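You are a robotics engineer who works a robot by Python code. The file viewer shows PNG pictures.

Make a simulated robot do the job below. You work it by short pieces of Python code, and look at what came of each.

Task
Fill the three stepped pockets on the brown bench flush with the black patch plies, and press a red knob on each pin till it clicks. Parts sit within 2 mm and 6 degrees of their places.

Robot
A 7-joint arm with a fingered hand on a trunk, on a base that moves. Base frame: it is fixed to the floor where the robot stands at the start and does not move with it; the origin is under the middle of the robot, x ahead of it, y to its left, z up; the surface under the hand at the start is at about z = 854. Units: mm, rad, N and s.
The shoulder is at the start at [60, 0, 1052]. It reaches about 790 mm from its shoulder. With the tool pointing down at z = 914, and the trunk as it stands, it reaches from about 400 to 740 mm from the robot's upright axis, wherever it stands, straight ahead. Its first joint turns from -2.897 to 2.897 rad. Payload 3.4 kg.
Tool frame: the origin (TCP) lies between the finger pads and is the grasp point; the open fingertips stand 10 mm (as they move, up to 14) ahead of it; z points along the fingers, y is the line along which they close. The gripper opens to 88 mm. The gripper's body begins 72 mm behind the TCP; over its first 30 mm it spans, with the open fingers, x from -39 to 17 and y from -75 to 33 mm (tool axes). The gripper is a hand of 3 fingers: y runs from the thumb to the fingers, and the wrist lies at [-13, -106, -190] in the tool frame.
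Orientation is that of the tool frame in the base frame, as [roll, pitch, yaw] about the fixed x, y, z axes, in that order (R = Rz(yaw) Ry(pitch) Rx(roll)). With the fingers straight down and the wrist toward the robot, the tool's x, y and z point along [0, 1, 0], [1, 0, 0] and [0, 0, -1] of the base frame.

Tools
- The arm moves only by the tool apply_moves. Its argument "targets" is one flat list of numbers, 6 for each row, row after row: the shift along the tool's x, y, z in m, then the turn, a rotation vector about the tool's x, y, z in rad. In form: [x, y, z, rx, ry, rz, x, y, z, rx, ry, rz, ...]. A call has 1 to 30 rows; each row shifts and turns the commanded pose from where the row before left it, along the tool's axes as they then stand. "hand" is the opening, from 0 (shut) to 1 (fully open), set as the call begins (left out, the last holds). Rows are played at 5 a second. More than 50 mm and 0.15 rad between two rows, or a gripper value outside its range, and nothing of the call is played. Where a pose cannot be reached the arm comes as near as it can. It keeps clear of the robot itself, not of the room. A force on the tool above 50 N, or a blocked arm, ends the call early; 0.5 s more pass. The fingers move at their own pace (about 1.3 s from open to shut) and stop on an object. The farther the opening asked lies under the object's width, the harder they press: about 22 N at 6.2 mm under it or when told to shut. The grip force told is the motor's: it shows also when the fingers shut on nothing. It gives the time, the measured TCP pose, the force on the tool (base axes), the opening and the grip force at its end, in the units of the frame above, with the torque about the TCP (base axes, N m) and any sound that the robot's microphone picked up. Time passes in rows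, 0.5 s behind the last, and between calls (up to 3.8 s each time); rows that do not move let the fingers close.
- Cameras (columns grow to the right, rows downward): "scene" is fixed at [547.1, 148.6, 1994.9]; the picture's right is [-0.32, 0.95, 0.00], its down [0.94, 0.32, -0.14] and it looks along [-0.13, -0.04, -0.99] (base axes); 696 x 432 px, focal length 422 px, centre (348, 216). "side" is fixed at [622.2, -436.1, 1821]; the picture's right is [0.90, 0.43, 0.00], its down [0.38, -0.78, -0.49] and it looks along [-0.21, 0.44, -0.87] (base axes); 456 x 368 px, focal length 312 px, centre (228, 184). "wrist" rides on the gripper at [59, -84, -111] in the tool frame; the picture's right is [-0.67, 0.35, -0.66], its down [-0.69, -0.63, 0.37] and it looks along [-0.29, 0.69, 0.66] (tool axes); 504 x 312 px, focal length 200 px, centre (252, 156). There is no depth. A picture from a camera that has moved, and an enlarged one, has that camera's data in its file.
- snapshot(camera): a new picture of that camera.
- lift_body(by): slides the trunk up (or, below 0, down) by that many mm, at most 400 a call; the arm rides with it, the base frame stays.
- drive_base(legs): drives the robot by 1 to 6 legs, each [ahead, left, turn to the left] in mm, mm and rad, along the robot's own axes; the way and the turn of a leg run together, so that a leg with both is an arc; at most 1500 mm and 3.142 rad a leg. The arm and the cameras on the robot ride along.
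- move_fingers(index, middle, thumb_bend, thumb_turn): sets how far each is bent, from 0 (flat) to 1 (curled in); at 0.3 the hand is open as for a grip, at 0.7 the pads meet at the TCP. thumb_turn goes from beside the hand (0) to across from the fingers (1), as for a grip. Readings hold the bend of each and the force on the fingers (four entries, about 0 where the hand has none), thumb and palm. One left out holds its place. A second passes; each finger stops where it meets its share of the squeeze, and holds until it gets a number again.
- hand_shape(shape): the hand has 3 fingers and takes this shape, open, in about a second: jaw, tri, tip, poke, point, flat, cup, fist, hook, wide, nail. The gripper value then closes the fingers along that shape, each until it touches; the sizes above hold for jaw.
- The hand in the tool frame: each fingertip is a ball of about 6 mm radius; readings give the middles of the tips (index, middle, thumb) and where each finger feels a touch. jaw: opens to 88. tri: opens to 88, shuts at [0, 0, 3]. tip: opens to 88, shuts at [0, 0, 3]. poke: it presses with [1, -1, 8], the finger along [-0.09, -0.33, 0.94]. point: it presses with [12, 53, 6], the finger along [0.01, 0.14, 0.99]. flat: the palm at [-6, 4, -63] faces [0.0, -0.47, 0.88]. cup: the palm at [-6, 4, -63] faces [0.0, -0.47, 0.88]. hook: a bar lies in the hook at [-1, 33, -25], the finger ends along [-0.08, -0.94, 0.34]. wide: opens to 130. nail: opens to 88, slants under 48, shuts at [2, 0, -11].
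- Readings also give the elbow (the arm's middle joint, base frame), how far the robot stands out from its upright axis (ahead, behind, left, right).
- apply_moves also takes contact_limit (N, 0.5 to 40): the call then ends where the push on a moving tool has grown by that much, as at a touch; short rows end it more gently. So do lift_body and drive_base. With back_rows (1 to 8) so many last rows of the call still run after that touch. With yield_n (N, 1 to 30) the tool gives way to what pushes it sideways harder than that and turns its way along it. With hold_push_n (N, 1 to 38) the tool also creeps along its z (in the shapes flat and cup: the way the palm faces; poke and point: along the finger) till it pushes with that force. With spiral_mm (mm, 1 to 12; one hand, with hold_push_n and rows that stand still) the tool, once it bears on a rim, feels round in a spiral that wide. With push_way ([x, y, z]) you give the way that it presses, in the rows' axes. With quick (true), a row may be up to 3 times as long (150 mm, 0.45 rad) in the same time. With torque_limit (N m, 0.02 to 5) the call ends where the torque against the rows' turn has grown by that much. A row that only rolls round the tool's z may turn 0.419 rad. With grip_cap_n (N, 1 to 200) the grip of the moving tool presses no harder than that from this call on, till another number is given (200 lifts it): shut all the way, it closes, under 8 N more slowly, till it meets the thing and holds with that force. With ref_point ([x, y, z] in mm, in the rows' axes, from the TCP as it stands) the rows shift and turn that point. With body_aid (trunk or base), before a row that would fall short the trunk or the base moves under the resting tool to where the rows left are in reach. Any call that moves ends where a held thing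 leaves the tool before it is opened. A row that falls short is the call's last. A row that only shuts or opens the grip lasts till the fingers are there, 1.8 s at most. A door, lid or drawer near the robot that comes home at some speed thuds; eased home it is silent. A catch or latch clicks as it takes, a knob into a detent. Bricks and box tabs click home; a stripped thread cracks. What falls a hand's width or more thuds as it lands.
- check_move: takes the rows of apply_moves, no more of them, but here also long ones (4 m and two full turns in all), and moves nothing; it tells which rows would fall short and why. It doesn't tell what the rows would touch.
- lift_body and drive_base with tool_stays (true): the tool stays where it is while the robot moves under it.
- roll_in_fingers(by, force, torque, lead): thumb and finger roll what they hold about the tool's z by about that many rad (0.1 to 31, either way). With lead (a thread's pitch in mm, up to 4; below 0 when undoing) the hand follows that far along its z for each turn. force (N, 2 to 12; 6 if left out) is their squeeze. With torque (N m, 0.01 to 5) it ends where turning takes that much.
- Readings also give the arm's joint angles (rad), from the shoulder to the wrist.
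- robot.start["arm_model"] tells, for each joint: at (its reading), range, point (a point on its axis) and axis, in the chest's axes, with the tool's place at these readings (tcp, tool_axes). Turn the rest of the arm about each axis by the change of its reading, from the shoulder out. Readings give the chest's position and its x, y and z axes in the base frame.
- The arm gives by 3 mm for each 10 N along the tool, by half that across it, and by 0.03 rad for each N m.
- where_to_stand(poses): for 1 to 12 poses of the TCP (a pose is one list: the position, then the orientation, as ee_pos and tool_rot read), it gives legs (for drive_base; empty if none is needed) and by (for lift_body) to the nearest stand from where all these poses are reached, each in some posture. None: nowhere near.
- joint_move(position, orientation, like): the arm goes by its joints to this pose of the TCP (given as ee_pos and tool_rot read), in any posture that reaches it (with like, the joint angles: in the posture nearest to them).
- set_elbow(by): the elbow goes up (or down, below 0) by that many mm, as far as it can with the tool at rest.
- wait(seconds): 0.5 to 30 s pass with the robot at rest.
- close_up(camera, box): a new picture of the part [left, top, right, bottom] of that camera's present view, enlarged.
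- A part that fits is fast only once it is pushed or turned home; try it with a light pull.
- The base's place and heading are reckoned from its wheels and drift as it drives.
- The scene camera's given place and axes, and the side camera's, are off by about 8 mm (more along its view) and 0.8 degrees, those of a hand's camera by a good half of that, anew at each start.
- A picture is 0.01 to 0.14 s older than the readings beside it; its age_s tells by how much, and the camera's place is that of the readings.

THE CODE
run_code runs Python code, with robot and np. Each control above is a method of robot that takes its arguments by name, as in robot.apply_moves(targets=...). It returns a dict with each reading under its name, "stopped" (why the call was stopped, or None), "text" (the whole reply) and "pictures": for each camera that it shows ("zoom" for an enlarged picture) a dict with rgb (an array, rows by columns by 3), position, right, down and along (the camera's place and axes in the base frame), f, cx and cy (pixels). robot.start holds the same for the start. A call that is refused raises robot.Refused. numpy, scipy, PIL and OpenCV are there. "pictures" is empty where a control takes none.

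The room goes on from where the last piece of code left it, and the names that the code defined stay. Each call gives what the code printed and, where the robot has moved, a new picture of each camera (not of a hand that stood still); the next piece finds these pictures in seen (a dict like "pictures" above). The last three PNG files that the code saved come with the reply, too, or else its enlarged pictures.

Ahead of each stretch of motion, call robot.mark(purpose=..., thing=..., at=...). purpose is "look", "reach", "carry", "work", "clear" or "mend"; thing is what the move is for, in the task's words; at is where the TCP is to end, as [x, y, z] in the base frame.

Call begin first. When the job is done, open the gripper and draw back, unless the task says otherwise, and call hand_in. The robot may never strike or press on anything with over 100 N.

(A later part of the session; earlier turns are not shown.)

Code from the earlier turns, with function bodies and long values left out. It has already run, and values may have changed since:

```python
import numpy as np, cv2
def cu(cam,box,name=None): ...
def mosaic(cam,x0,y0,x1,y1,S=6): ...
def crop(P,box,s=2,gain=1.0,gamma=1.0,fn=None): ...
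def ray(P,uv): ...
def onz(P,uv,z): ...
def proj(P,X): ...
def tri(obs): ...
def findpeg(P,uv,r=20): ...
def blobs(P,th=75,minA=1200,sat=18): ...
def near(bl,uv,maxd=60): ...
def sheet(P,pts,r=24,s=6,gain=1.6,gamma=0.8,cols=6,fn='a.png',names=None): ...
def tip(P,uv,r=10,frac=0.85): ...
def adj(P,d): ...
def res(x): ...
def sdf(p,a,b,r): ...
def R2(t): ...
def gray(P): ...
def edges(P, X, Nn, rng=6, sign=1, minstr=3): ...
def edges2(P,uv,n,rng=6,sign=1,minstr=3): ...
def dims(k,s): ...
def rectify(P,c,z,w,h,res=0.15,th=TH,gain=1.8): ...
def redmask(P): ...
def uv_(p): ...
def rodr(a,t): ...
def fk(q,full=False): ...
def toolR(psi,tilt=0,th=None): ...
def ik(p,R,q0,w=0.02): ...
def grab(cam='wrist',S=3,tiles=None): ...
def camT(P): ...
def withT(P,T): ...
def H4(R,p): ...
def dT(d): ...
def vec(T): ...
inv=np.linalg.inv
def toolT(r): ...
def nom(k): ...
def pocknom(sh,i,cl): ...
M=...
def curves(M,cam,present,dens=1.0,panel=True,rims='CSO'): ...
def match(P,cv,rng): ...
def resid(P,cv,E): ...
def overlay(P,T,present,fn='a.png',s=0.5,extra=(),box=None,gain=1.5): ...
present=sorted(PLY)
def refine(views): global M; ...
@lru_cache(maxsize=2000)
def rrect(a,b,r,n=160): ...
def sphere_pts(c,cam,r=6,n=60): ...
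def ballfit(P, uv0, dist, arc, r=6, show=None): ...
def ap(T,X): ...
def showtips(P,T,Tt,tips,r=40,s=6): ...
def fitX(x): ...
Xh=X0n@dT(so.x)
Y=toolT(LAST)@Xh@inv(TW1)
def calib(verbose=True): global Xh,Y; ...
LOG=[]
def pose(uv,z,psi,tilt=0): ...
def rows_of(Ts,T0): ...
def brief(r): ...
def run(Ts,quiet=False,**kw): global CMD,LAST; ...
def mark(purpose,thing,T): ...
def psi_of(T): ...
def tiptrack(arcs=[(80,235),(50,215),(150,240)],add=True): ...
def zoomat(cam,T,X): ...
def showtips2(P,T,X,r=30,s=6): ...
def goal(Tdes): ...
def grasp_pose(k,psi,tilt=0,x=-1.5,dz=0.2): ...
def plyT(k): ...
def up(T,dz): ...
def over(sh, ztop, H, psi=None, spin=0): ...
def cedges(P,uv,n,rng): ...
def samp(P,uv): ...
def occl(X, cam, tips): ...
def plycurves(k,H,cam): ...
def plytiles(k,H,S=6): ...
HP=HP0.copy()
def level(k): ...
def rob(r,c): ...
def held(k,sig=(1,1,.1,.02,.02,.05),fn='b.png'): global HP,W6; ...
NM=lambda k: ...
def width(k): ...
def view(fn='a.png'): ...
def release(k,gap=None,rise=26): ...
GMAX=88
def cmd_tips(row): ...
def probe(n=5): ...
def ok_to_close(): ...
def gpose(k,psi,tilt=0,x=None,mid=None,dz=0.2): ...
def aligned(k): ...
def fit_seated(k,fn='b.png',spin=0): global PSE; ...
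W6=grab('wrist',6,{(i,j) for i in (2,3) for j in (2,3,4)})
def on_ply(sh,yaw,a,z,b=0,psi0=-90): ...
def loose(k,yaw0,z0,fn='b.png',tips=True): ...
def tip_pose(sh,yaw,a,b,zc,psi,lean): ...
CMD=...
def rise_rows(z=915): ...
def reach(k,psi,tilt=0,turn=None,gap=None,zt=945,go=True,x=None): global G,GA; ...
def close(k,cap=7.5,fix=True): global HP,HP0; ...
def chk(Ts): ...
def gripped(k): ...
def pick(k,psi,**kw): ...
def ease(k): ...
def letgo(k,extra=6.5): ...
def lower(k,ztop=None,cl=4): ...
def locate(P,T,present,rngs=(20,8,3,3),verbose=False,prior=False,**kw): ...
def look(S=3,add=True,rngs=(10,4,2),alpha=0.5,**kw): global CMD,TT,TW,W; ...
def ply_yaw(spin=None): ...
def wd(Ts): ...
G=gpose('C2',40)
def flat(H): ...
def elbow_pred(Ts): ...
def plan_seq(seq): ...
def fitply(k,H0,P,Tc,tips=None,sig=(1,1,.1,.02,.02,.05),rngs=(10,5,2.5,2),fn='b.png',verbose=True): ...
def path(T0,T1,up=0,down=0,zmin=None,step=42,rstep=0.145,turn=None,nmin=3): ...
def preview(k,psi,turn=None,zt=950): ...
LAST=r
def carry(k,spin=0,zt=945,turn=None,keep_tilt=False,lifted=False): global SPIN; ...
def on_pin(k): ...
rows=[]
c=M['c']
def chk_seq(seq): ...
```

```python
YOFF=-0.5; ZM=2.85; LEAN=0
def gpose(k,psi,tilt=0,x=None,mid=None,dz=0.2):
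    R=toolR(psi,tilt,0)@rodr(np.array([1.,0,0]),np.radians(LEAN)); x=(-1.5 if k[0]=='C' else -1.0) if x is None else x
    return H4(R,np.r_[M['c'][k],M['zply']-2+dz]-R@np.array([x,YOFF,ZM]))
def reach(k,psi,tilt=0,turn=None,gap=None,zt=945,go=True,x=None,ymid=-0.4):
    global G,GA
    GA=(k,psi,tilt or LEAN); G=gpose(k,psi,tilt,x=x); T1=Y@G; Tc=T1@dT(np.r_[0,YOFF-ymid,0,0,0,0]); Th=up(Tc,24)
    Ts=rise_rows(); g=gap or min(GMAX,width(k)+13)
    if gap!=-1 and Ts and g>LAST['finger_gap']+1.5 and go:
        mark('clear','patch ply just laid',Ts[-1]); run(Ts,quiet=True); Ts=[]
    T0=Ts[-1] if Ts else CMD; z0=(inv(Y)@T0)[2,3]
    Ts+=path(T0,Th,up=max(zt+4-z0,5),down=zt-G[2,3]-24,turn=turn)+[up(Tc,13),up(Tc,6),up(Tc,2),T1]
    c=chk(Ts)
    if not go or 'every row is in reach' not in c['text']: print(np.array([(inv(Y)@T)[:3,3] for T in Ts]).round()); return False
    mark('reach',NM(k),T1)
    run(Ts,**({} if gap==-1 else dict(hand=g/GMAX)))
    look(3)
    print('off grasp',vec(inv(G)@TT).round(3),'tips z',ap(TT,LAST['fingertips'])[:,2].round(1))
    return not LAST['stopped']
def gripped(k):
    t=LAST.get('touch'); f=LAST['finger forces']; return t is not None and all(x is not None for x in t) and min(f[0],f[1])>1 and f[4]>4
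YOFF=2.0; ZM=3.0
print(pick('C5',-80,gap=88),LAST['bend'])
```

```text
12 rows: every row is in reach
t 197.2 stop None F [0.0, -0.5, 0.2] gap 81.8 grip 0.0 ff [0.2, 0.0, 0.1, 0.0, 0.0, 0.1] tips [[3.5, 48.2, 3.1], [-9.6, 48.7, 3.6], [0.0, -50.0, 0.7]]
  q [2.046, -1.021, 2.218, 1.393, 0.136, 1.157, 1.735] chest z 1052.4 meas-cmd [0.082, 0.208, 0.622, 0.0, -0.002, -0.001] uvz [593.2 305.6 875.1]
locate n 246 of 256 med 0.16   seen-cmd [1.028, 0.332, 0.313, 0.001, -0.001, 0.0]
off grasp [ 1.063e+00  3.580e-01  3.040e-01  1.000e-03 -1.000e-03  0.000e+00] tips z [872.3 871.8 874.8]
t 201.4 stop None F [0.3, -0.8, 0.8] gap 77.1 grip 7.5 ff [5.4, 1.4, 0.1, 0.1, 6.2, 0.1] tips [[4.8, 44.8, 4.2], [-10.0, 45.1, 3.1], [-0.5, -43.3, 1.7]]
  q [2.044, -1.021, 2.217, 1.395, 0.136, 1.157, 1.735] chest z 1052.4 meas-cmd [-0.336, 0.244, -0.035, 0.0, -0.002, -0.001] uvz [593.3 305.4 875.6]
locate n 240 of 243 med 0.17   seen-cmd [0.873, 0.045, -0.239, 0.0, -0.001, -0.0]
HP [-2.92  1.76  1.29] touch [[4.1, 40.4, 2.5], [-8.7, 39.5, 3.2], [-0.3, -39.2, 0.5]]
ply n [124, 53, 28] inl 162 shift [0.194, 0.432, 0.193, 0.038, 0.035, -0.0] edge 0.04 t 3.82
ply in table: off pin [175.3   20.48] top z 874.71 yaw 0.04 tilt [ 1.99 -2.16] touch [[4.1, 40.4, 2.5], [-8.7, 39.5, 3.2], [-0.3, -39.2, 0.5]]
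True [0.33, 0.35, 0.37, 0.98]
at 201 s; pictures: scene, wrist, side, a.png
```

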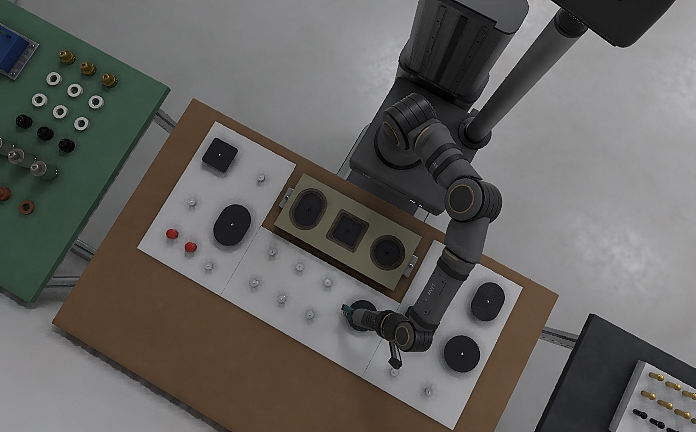

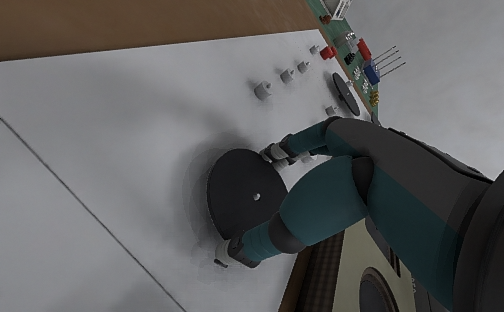

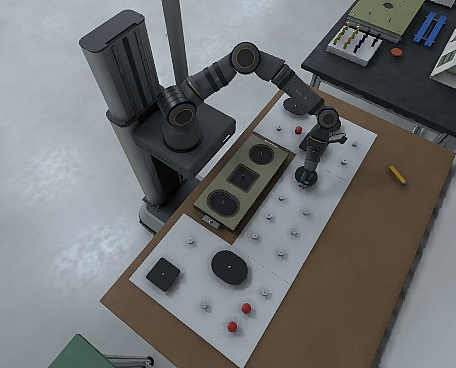

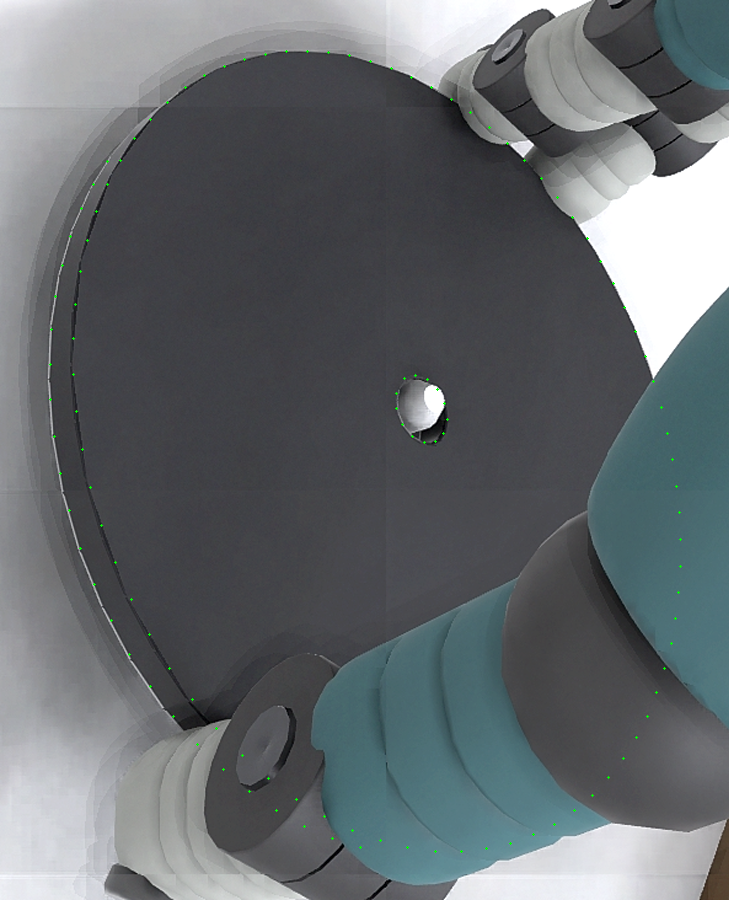

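```python
present.remove('C5')
mark('carry',NM('C5'),Y@over('C',911.5,flat(HP)))
run([up(CMD,5),up(CMD,14)]); look(3,add=False,alpha=0.3); held('C5',sig=(1,1,.6,.04,.04,.05),fn='a.png')
if np.degrees(np.linalg.norm((TT@HP)[:2,2]))<6: carry('C5',lifted=True)
```

```text
t 202.4 stop None F [-0.1, -0.3, 0.0] gap 76.2 grip 7.2 ff [5.3, 1.6, 0.1, 0.0, 7.2, 0.0] tips [[5.0, 44.1, 4.3], [-9.6, 43.5, 3.9], [-0.5, -43.3, 1.7]]
  q [2.033, -0.997, 2.199, 1.395, 0.129, 1.18, 1.723] chest z 1052.4 meas-cmd [-1.311, -1.272, -0.132, 0.0, -0.002, -0.003] uvz [592.1 306.7 889.7]
locate n 220 of 223 med 0.15   seen-cmd [-0.468, -0.56, 0.616, -0.0, -0.002, -0.002]
ply n [126, 49, 31] inl 193 shift [-0.195, 1.006, 0.119, -0.005, 0.072, 0.0] edge 0.47 t 3.38
ply in table: off pin [173.67  21.84] top z 888.03 yaw 0.31 tilt [ 6.17 -1.82] touch [[4.0, 39.5, 4.0], [-9.2, 40.1, 3.7], [0.2, -38.3, 2.1]]
at 202 s; pictures: scene, wrist, side, a.png
```

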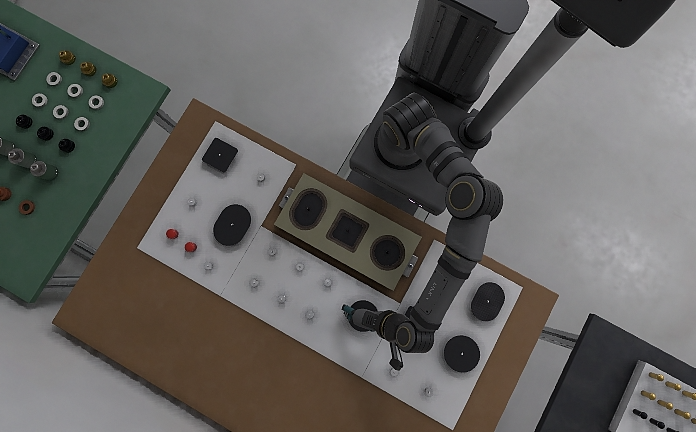

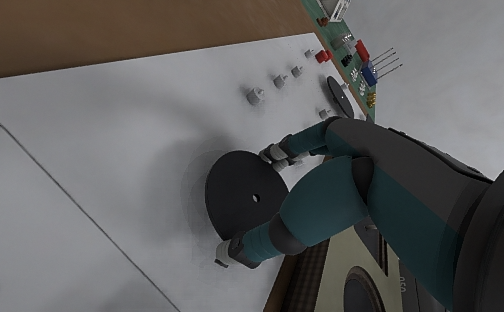

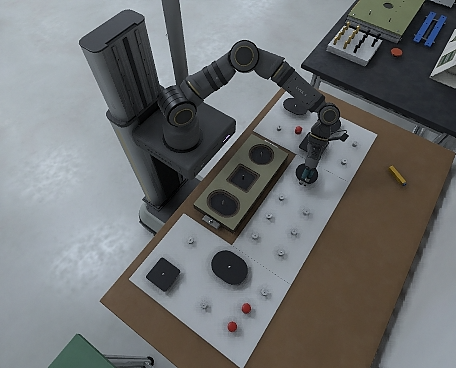

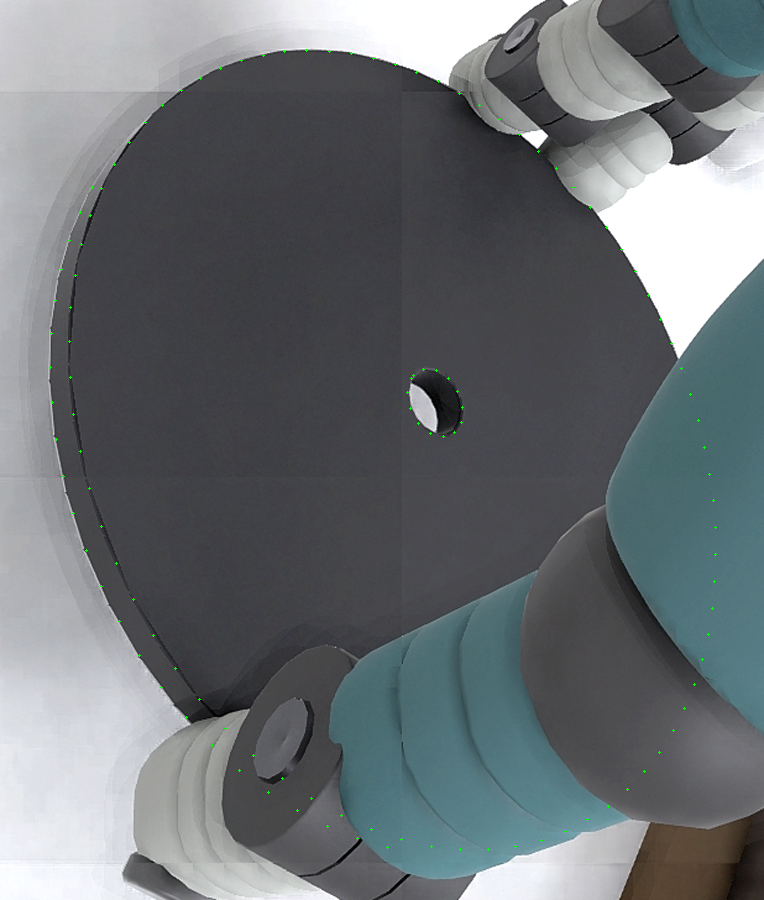

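```python
def lower(k,ztop=None,cl=4,keep_tilt=False):
    i=int(k[1]); zc=level(k)+(12.5 if i<5 else 11.7 if i==5 else 7.7)
    H=HP if keep_tilt else flat(HP)
    T=over(k[0],900,H,spin=SPIN); low=ap(T,np.array(LAST['fingertips']))[:,2]
    ztop=ztop or 900+zc-(low.min()+low.mean())/2
    Ta=Y@over(k[0],907.5,H,spin=SPIN); Tb=Y@over(k[0],ztop,H,spin=SPIN)
    n=int(np.ceil(np.linalg.norm(Ta[:3,3]-Tb[:3,3])/5))
    Ts=[Ta]+[up(Tb,(Ta[2,3]-Tb[2,3])*(1-(i+1)/n)) for i in range(n)]
    mark('carry',NM(k),Tb); run(Ts,contact_limit=cl)
    look(3,alpha=0); held(k,sig=(1,1,.4,.03,.03,.05)); print('tips z above ply level',(ap(TT,LAST['fingertips'])[:,2]-level(k)).round(1))
    return not LAST['stopped']
carry('C5',lifted=True,keep_tilt=True,zt=950)
```

```text
8 rows: every row is in reach
t 204.5 stop None F [0.2, 0.2, -0.5] gap 77.3 grip 7.1 ff [3.7, 2.2, 0.0, 0.0, 5.9, 0.0] tips [[5.2, 44.3, 3.1], [-8.8, 44.5, 4.4], [-0.3, -42.8, 2.9]]
  q [1.183, -0.574, 1.819, 2.225, -0.124, 1.002, 2.105] chest z 1052.2 meas-cmd [-0.995, 0.79, -0.494, 0.002, -0.002, -0.003] uvz [418.4 283.4 913.1]
locate n 444 of 452 med 0.11   seen-cmd [-1.085, 0.232, -0.674, 0.003, -0.002, -0.002]
ply n [113, 2, 4] inl 107 shift [0.909, 0.652, -0.197, -0.024, -0.061, -0.0] edge -0.06 t 4.01
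ply in table: off pin [-0.2   0.26] top z 911.88 yaw 0.17 tilt [-3.33  1.24] touch [[3.7, 39.8, 3.5], [-7.3, 39.6, 4.2], [0.8, -39.2, 1.8]]
at 204 s; pictures: scene, wrist, side, b.png
```

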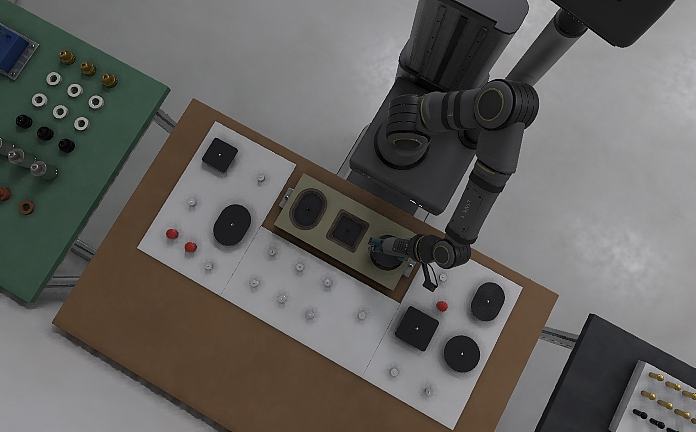

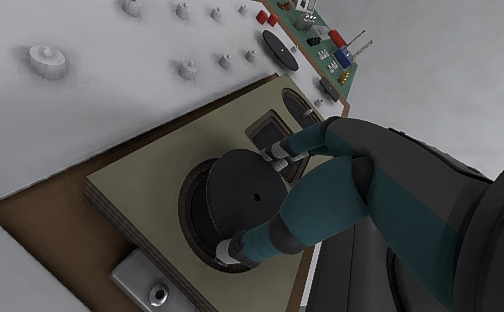

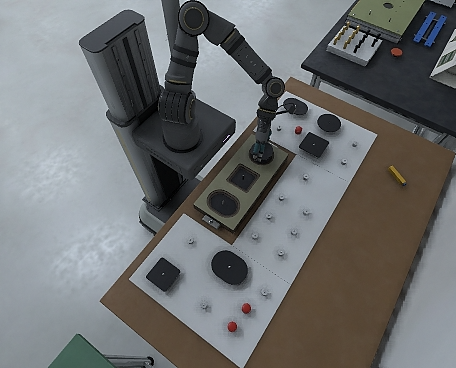

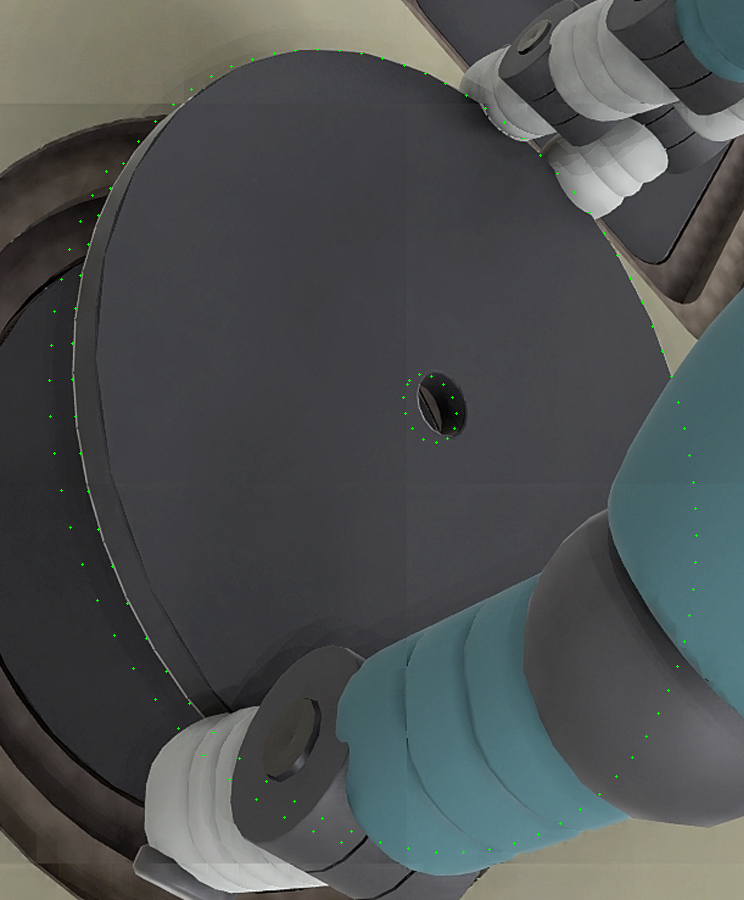

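```python
def score(k,H,P,tips):
    Q=withT(P,Xh); n_=0
    for X,N,nm in plycurves(k,H,Xh[:3,3]):
        Xw=ap(H,X); Nw=N@H[:3,:3].T; Tw=np.cross(H[:3,2],Nw)
        uv=proj(Q,Xw); t=proj(Q,Xw+.1*Tw)-uv; t/=np.linalg.norm(t,axis=1)[:,None]; n=np.c_[t[:,1],-t[:,0]]
        e,ok=cedges(Q,uv,n,2.5); ok&=~occl(Xw,Xh[:3,3],tips); n_+=(ok&(np.linalg.norm(e-uv,axis=1)<1.3)).sum()*(2 if nm=='hole' else 1)
    return n_
def held(k,sig=(1,1,.4,.03,.03,.05),fn='b.png'):
    global HP,W6
    W6=grab('wrist',6,plytiles(k,HP)); tips=np.array(LAST['fingertips']); gray(W6); W6['cb']=cv2.GaussianBlur(W6['rgb'].astype(np.float32),(0,0),1.0)
    best=None
    for ty in (0,-2.5,2.5,-5,5,-8,8):
        H0=dT(np.r_[HP[:3,3],0,0,0])@dT(np.r_[0,0,0,0,np.radians(ty),0])@H4(HP[:3,:3],[0,0,0])
        H=fitply(k,H0,W6,Xh,tips,sig=sig,fn=None,verbose=False); s=score(k,H,W6,tips)
        if best is None or s>best[0]+3: best=(s,H)
    H1=HP; HP=fitply(k,best[1],W6,Xh,tips,sig=(.5,.5,.1,.02,.02,.02),rngs=(2.5,2),fn=fn,verbose=False)
    T=TT@HP; yaw=np.degrees(np.arctan2(T[1,0],T[0,0]))
    print('score',best[0],'in hand',HP[:3,3].round(2),'moved',vec(inv(H1)@HP).round(3).tolist())
    print('ply in table: off pin',(T[:2,3]-M['c']['P'+k[0]]).round(2),'top z',T[2,3].round(2),'yaw',yaw.round(2),'tilt',np.degrees(T[:2,2]).round(2),'touch',LAST.get('touch'))
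held('C5',sig=(1.5,1.5,.6,.04,.04,.05))
```

```text
score 118 in hand [-2.71  1.03  0.8 ] moved [-0.825, -1.329, 0.386, 0.044, -0.008, 0.003]
ply in table: off pin [-1.04 -1.06] top z 912.24 yaw 0.35 tilt [-3.78 -1.28] touch [[3.7, 39.8, 3.5], [-7.3, 39.6, 4.2], [0.8, -39.2, 1.8]]
at 204 s; pictures: b.png
```

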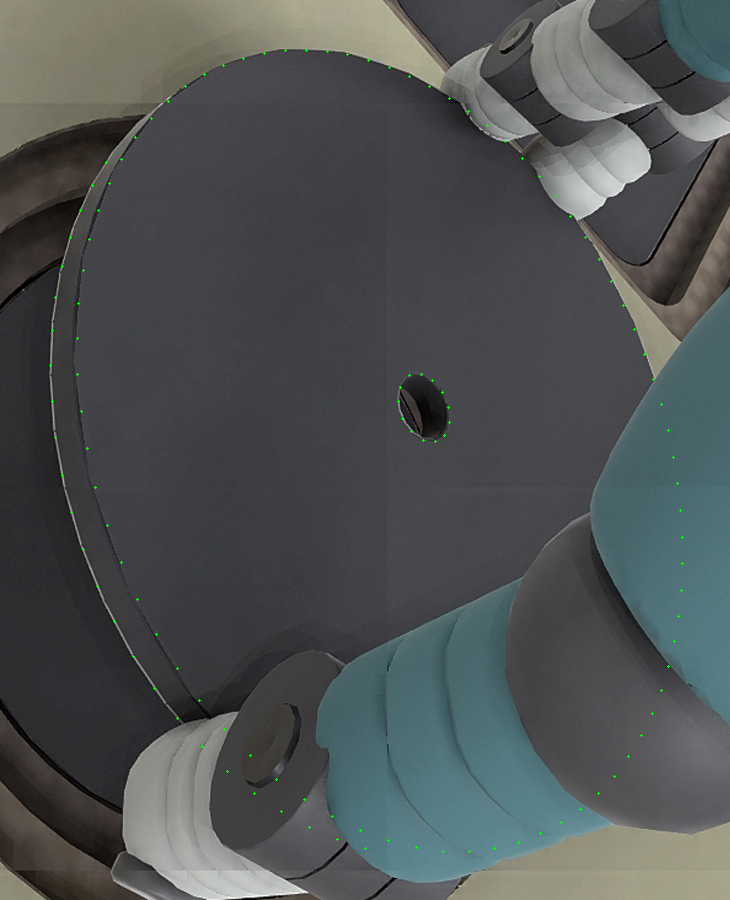

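```python
if lower('C5',keep_tilt=True) and on_pin('C5'): letgo('C5',6)
```

```text
t 205.8 stop None F [0.6, -0.6, 0.3] gap 77.3 grip 7.4 ff [3.5, 2.1, 0.0, 0.1, 5.9, 0.0] tips [[5.2, 44.3, 3.1], [-8.8, 44.5, 4.4], [-0.3, -42.8, 2.9]]
  q [1.318, -0.63, 1.936, 2.173, -0.066, 1.019, 2.042] chest z 1052.2 meas-cmd [-0.707, 0.189, -1.021, 0.002, 0.001, 0.004] uvz [418.6 284.8 897.1]
locate n 449 of 456 med 0.11   seen-cmd [0.14, -0.247, -0.201, 0.002, -0.0, 0.001]
score 168 in hand [-2.58  0.89  0.55] moved [0.099, 0.179, 0.238, 0.001, 0.003, -0.003]
ply in table: off pin [0.22 0.47] top z 895.67 yaw -0.23 tilt [ 0.2  -0.12] touch [[4.2, 41.2, 2.9], [-7.8, 40.8, 4.2], [0.3, -39.0, 2.3]]
tips z above ply level [15.4 13.7 10.5]
t 211.0 stop None F [0.3, -0.3, -0.3] gap 81.4 grip 0.0 ff [0.1, 0.0, 0.0, 0.1, 0.0, 0.1] tips [[5.8, 48.2, 3.7], [-8.8, 48.6, 4.4], [0.4, -48.8, 1.2]]
  q [1.316, -0.63, 1.934, 2.173, -0.066, 1.019, 2.042] chest z 1052.2 meas-cmd [-0.805, 0.088, -1.03, 0.002, 0.001, 0.004] uvz [418.5 284.9 897.1]
locate n 463 of 473 med 0.12   seen-cmd [0.133, -0.249, -0.203, 0.002, 0.0, 0.001]
at 211 s; pictures: scene, wrist, side, b.png, c.png
```

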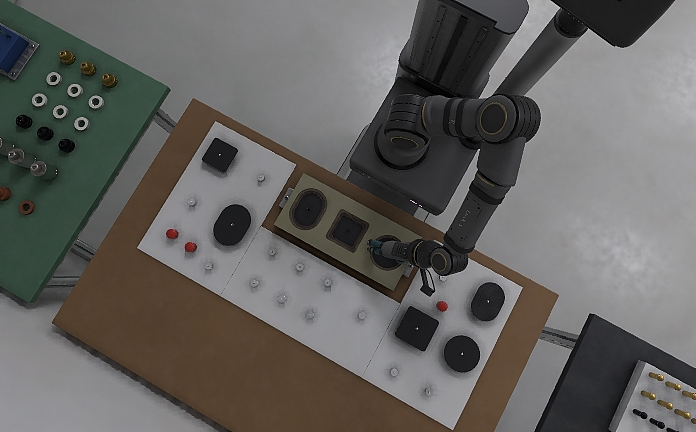

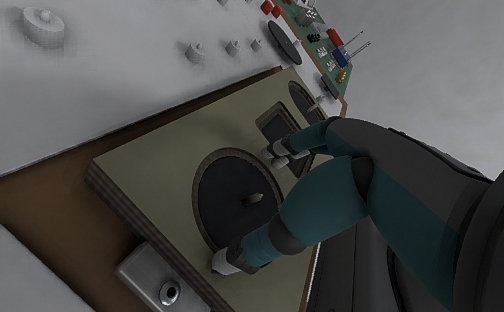

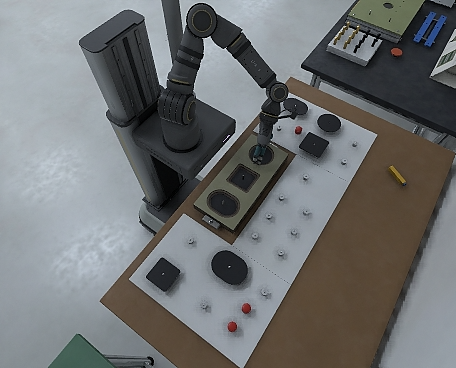

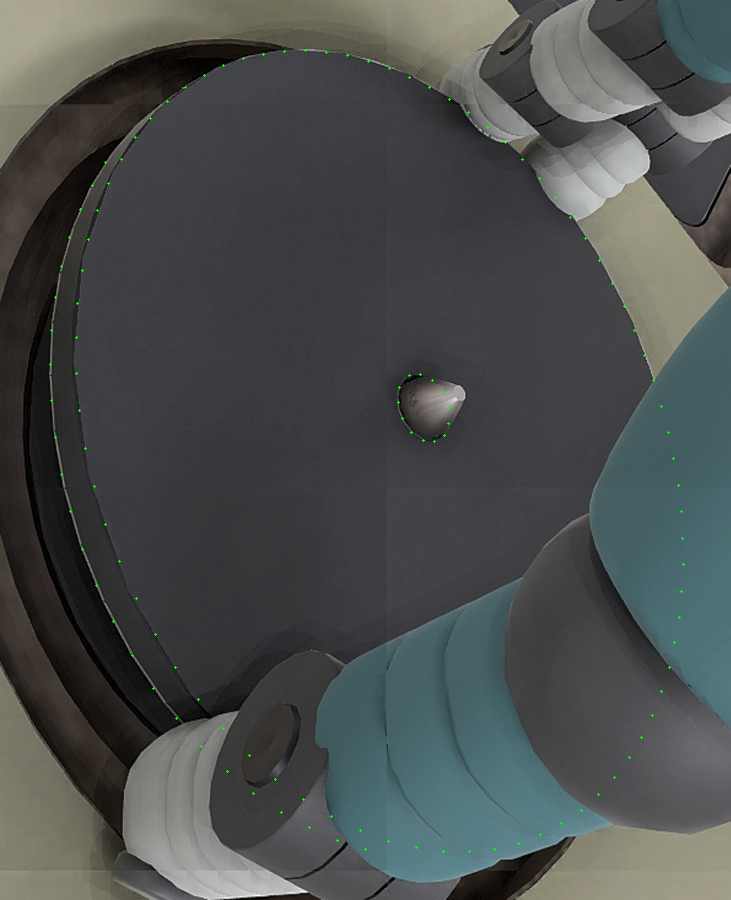

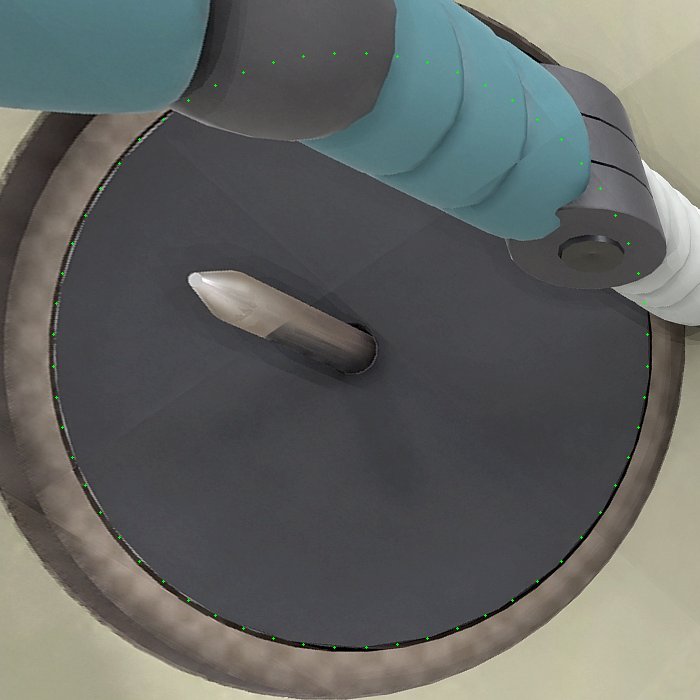

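```python
def hover(k,psi,zt=945,h=22,**kw):
    global G,GA
    GA=(k,psi,LEAN); G=gpose(k,psi); T1=up(Y@G,h)
    Ts=rise_rows(); T0=Ts[-1] if Ts else CMD; z0=(inv(Y)@T0)[2,3]
    Ts+=path(T0,T1,up=max(zt+4-z0,5),down=zt-G[2,3]-h)
    c=chk(Ts)
    if 'every row is in reach' not in c['text']: return False
    mark('reach',NM(k),Y@G); run(Ts,**kw); return not LAST['stopped']
def fingers(f,t,quiet=False):
    global LAST
    r=robot.move_fingers(index=float(f),middle=float(f),thumb_bend=float(t)); LAST=r
    LOG.append((r['time'],CMD.copy(),{k:v for k,v in r.items() if k!='pictures'}))
    brief(r); print('  bend',r['bend'],'touch',r.get('touch'),r['shape'])
YOFF=31.5-37; ZM=2.6; LEAN=0
if hover('O5',-90):
    fingers(0.39,0.26); look(3); view()
```

```text
12 rows: every row is in reach
t 214.0 stop None F [-0.7, 0.2, -0.8] gap 81.4 grip 0.0 ff [0.1, 0.1, 0.0, 0.0, 0.0, 0.0] tips [[5.8, 48.2, 3.7], [-8.8, 48.6, 4.4], [0.4, -48.8, 1.2]]
  q [1.712, -1.248, 2.241, 0.745, 0.419, 1.888, 2.388] chest z 1052.4 meas-cmd [1.097, 2.28, 1.245, -0.003, 0.003, 0.005] uvz [403.9 565.5 896.1]
t 215.4 stop None F [0.7, 0.4, 0.2] gap 84.1 grip 0.1 ff [0.0, 0.0, 0.0, 0.0, 0.0, 0.2] tips [[6.0, 47.3, 3.0], [-9.1, 40.3, 3.2], [-0.1, -50.9, 0.1]]
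  q [1.712, -1.246, 2.241, 0.749, 0.421, 1.887, 2.388] chest z 1052.4 meas-cmd [1.263, 2.051, 0.945, -0.001, 0.005, 0.005] uvz [404.1 565.7 896.4]
  bend [0.31, 0.39, 0.38, 0.98] touch None fingers
locate n 718 of 727 med 0.22   seen-cmd [0.7, 1.357, 1.116, -0.001, 0.004, 0.006]
at 215 s; pictures: scene, wrist, side, a.png
```

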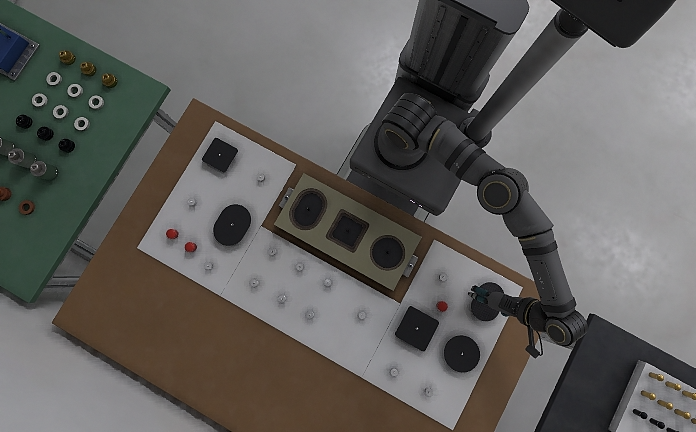

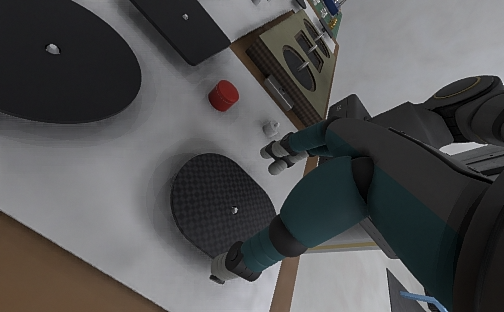

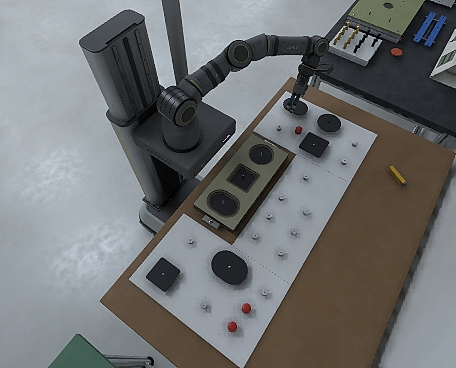

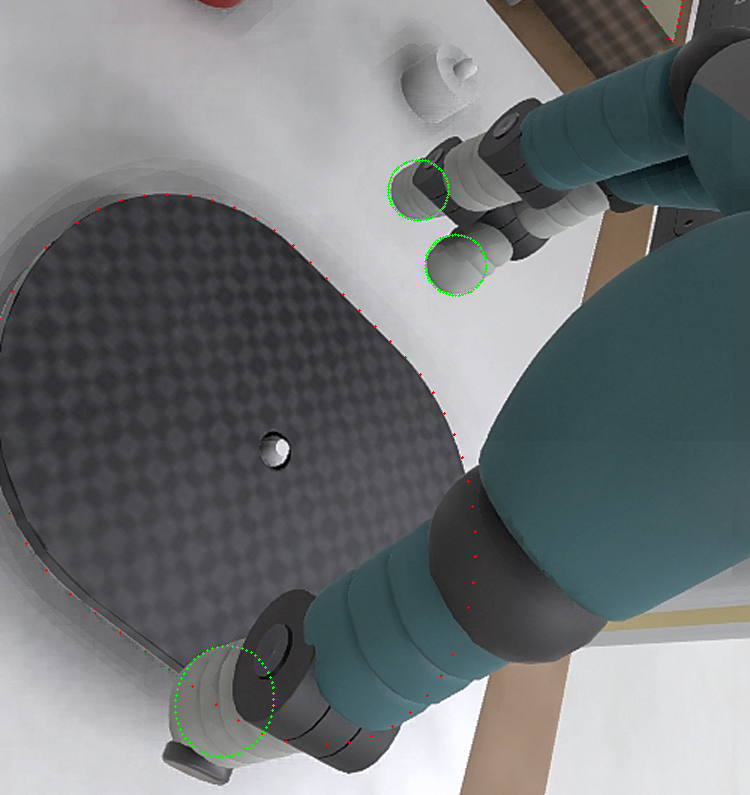

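```python
print(LAST['text'])
r=robot.wait(seconds=1); LAST=r; print(r['text'])
```

```text
time: 215.4
ee_pos: [486.6, 493.6, 894.0]
tool_rot: [3.141, -0.004, -0.163]
force: [0.7, 0.4, 0.2]
mean force: [-0.12, 0.12, 0.16]
moment: [0.0, 0.0, 0.02]
finger_gap: 84.1
gripper_force: 0.1
shape: fingers
bend: [0.31, 0.39, 0.38, 0.98]
finger forces: [0.0, 0.0, 0.0, 0.0, 0.0, 0.2]
fingertips: [[6.0, 47.3, 3.0], [-9.1, 40.3, 3.2], [-0.1, -50.9, 0.1]]
joint angles: [1.712, -1.246, 2.241, 0.749, 0.421, 1.887, 2.388]
elbow: [266.9, 384.5, 1114.3]
trunk travel left (down, up): [-525.0, 65.0]
robot x, y, heading: [107.3, 165.0, -0.171]
stands out: [395.0, 277.0, 561.0, 281.0]
chest position: [104.3, 161.9, 1052.4]
chest axes: [[0.9853, -0.1709, 0.0005], [0.1709, 0.9853, -0.0015], [-0.0002, 0.0016, 1.0]]
time: 216.4
ee_pos: [486.5, 494.3, 894.8]
tool_rot: [3.141, -0.004, -0.163]
force: [0.0, 0.2, -0.2]
mean force: [0.18, -0.01, 0.01]
moment: [-0.04, 0.01, 0.01]
finger_gap: 87.2
gripper_force: 0.1
shape: fingers
bend: [0.3, 0.39, 0.15, 0.98]
finger forces: [0.0, 0.0, 0.1, 0.1, 0.0, 0.0]
fingertips: [[6.0, 49.1, 2.6], [-9.1, 40.3, 3.2], [-0.3, -53.1, -0.6]]
joint angles: [1.712, -1.246, 2.241, 0.745, 0.421, 1.888, 2.388]
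elbow: [266.4, 385.2, 1112.4]
trunk travel left (down, up): [-525.0, 65.0]
robot x, y, heading: [107.3, 165.0, -0.171]
stands out: [395.0, 277.0, 562.0, 281.0]
chest position: [104.3, 161.9, 1052.4]
chest axes: [[0.9853, -0.1709, 0.0005], [0.1709, 0.9853, -0.0015], [-0.0002, 0.0016, 1.0]]
at 216 s; pictures: scene, wrist, side
```

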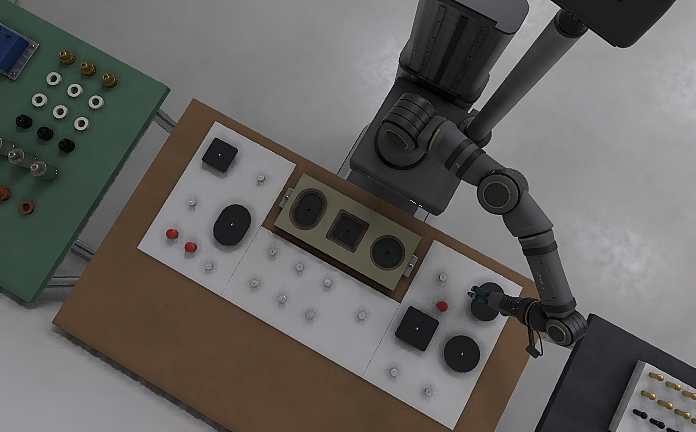

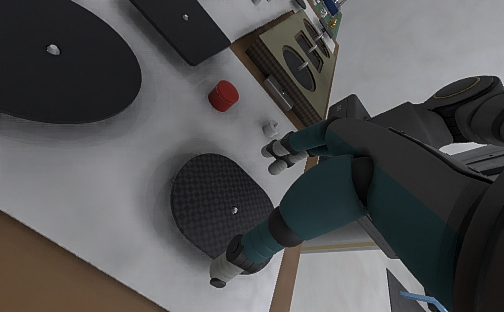

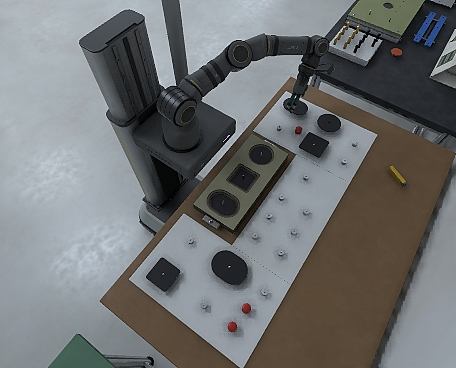

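```python
r=robot.move_fingers(index=0.39); LAST=r; brief(r); print(r['bend'])
if abs(r['fingertips'][0][1]-40)>1.5:
    r=robot.wait(seconds=1); LAST=r; brief(r); print(r['bend'])
look(3); view()
```

```text
t 217.4 stop None F [-0.1, 0.4, 0.3] gap 87.4 grip 0.0 ff [0.0, 0.0, 0.1, 0.0, 0.0, 0.0] tips [[6.0, 49.1, 2.6], [-9.1, 40.3, 3.2], [-0.3, -53.1, -0.6]]
  q [1.712, -1.246, 2.241, 0.745, 0.421, 1.888, 2.388] chest z 1052.4 meas-cmd [0.706, 0.696, -0.412, -0.0, 0.003, 0.002] uvz [403.8 566.4 897.2]
[0.3, 0.39, 0.29, 0.97]
t 218.4 stop None F [0.1, 0.3, -0.8] gap 87.4 grip 0.0 ff [0.0, 0.0, 0.1, 0.0, 0.1, 0.0] tips [[6.0, 49.1, 2.6], [-9.1, 40.3, 3.2], [-0.3, -53.1, -0.6]]
  q [1.712, -1.246, 2.241, 0.745, 0.421, 1.888, 2.388] chest z 1052.4 meas-cmd [0.706, 0.696, -0.412, -0.0, 0.003, 0.002] uvz [403.8 566.4 897.2]
[0.3, 0.39, 0.29, 0.97]
locate n 721 of 727 med 0.23   seen-cmd [0.43, 0.336, -0.014, -0.0, 0.002, 0.003]
at 218 s; pictures: scene, wrist, side, a.png
```

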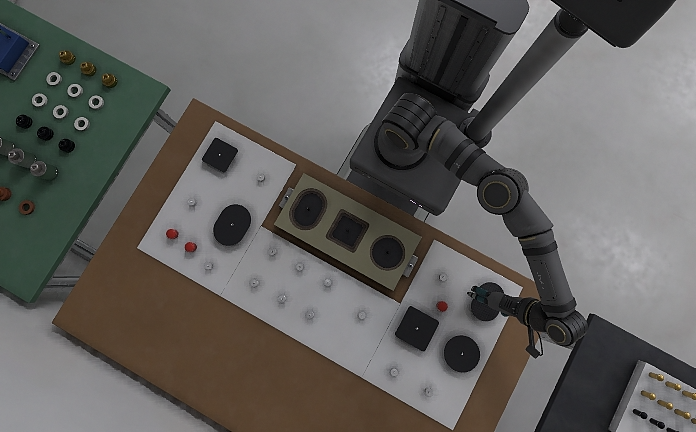

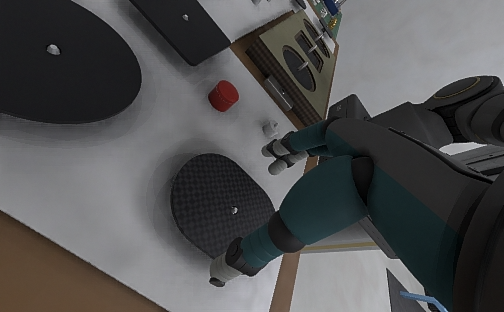

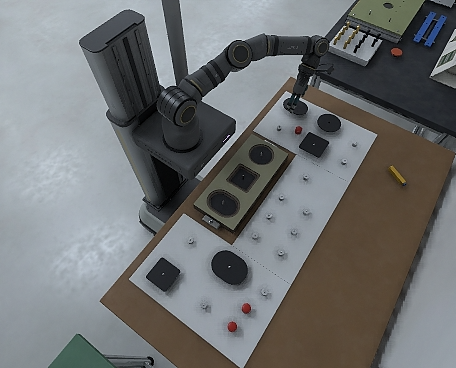

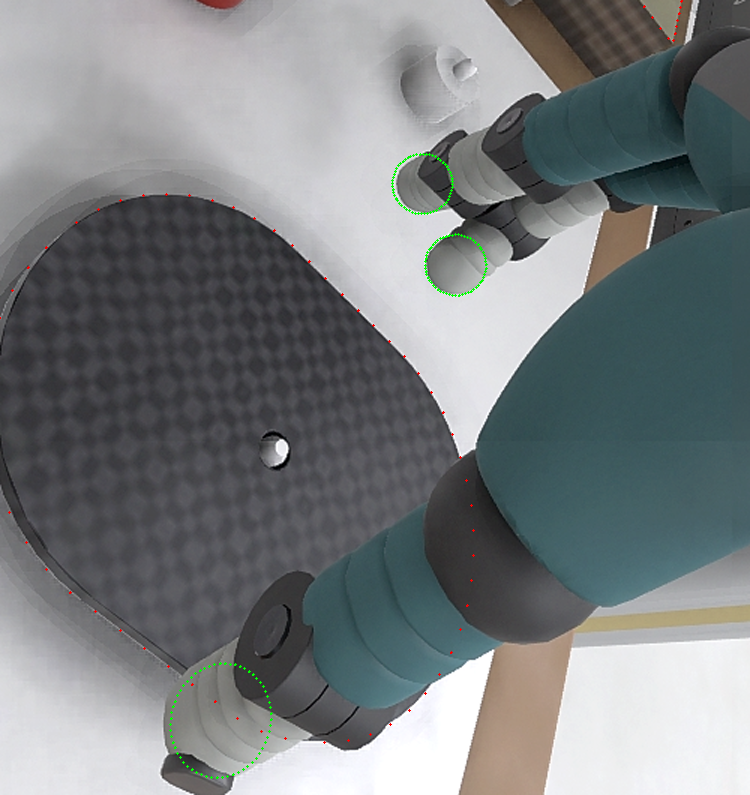

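```python
mark('mend',NM('O5'),CMD)
run([CMD],hand=52/88,grip_cap_n=7.5); print(LAST['bend'],LAST['shape'])
run([CMD],hand=77/88); print(LAST['bend'])
r=robot.move_fingers(thumb_bend=0.315); LAST=r; brief(r); print(r['bend'])
look(3); view()
```

```text
t 219.7 stop None F [0.4, -0.3, 0.6] gap 52.6 grip 0.1 ff [0.0, 0.1, 0.0, 0.0, 0.0, 0.1] tips [[5.3, 32.9, 4.4], [-8.8, 31.3, 2.6], [-0.6, -31.5, 2.7]]
  q [1.712, -1.246, 2.241, 0.745, 0.421, 1.888, 2.388] chest z 1052.4 meas-cmd [0.492, 0.527, -0.404, -0.0, 0.002, 0.001] uvz [403.7 566.4 897.1]
[0.45, 0.47, 0.47, 1.0] jaw
t 220.5 stop None F [0.2, -0.4, -1.1] gap 78.5 grip 0.1 ff [0.0, 0.1, 0.1, 0.0, 0.0, 0.1] tips [[5.3, 45.5, 4.1], [-9.7, 44.6, 2.9], [-0.1, -45.1, 3.6]]
  q [1.712, -1.246, 2.241, 0.745, 0.421, 1.888, 2.388] chest z 1052.4 meas-cmd [0.492, 0.527, -0.404, -0.0, 0.002, 0.001] uvz [403.7 566.4 897.1]
[0.34, 0.35, 0.33, 0.98]
t 221.4 stop None F [0.5, -0.4, 0.7] gap 79.0 grip 0.1 ff [0.1, 0.0, 0.0, 0.0, 0.0, 0.0] tips [[5.3, 45.5, 4.1], [-9.7, 44.6, 2.9], [-1.0, -48.9, 0.9]]
  q [1.712, -1.246, 2.241, 0.745, 0.421, 1.888, 2.388] chest z 1052.4 meas-cmd [0.492, 0.527, -0.404, -0.0, 0.002, 0.001] uvz [403.7 566.4 897.1]
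[0.34, 0.35, 0.33, 0.98]
locate n 715 of 727 med 0.23   seen-cmd [0.166, 0.054, -0.1, 0.0, 0.001, 0.001]
at 221 s; pictures: scene, wrist, side, a.png
```

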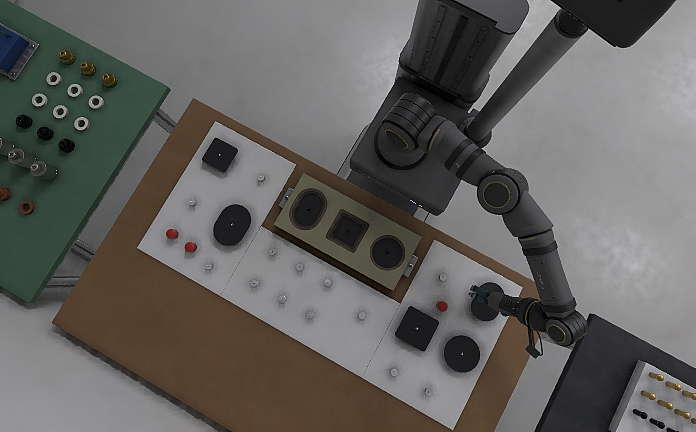

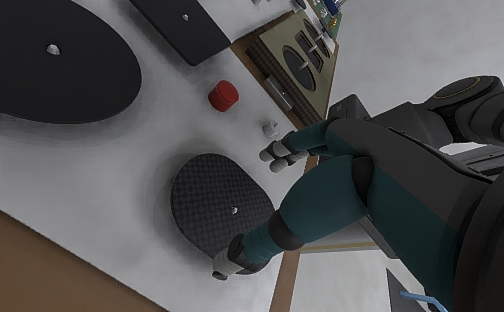

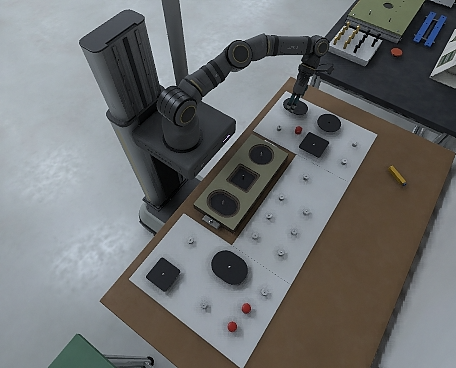

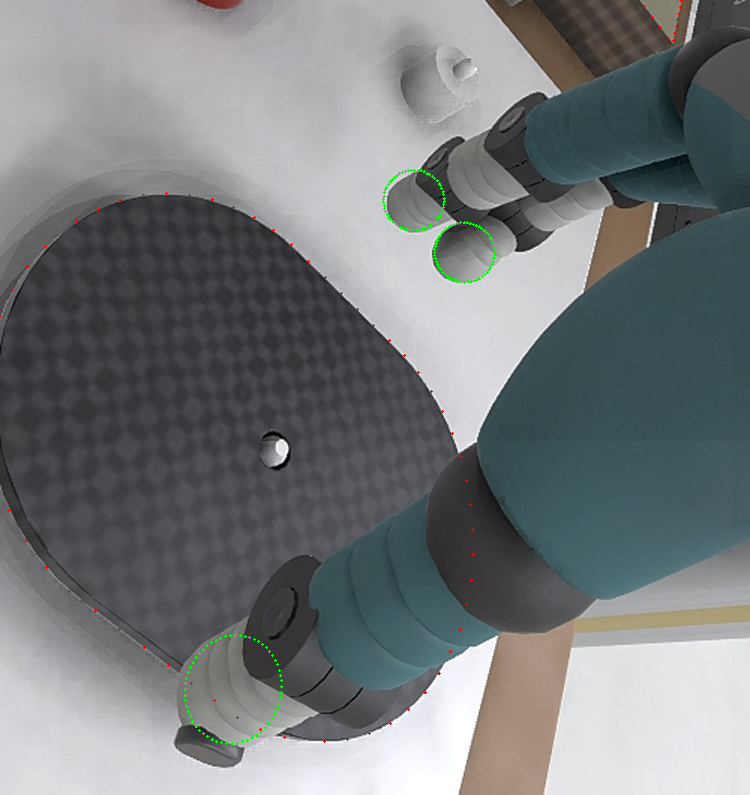

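```python
def descend(k,psi,ymid):
    global G
    G=gpose(k,psi); T1=Y@G; Tc=T1@dT(np.r_[0,YOFF-ymid,0,0,0,0])
    mark('reach',NM(k),T1); run([up(Tc,14),up(Tc,7),up(Tc,2.5),up(Tc,0.5),T1]); look(3)
    print('off grasp',vec(inv(G)@TT).round(3),'tips z',ap(TT,LAST['fingertips'])[:,2].round(1))
YOFF=-4.3; ZM=2.7
descend('O5',-90,-2.0)
if ok_to_close():
    close('O5'); print(LAST['bend']); held('O5',fn='a.png')
```

```text
t 222.9 stop None F [0.1, 0.0, 0.4] gap 79.0 grip 0.0 ff [0.0, 0.1, 0.1, 0.1, 0.0, 0.0] tips [[5.3, 45.5, 4.1], [-9.7, 44.6, 2.9], [-1.0, -48.9, 0.9]]
  q [1.742, -1.285, 2.309, 0.712, 0.393, 1.862, 2.416] chest z 1053.5 meas-cmd [1.488, -1.177, -0.109, -0.006, -0.002, -0.003] uvz [404.3 570.1 875.5]
locate n 608 of 632 med 0.25   seen-cmd [0.413, -0.701, -0.022, -0.004, -0.002, -0.004]
off grasp [ 0.322 -0.684 -0.036 -0.004 -0.002 -0.004] tips z [871.5 872.8 874.3]
t 224.1 stop None F [-0.5, 0.2, 0.7] gap 72.8 grip 7.5 ff [3.3, 2.2, 0.1, 0.1, 5.9, 0.0] tips [[5.5, 37.5, 3.4], [-9.2, 39.4, 3.7], [0.6, -44.3, 3.0]]
  q [1.742, -1.283, 2.309, 0.712, 0.391, 1.862, 2.417] chest z 1053.5 meas-cmd [1.366, -0.937, -0.302, -0.003, -0.001, -0.001] uvz [404.3 570.2 875.7]
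locate n 603 of 612 med 0.18   seen-cmd [0.405, -1.433, -0.337, -0.002, -0.001, -0.002]
HP [-1.5  -2.54  1.25] touch [[4.9, 33.6, 3.7], [-9.4, 33.3, 3.7], [-0.6, -39.7, 1.0]]
[0.4, 0.4, 0.35, 0.98]
score 193 in hand [-1.45 -2.56  1.29] moved [0.056, 0.02, -0.037, 0.004, -0.002, -0.005]
ply in table: off pin [-14.91 529.76] top z 874.48 yaw -0.28 tilt [-0.11 -0.23] touch [[4.9, 33.6, 3.7], [-9.4, 33.3, 3.7], [-0.6, -39.7, 1.0]]
at 224 s; pictures: scene, wrist, side, a.png
```

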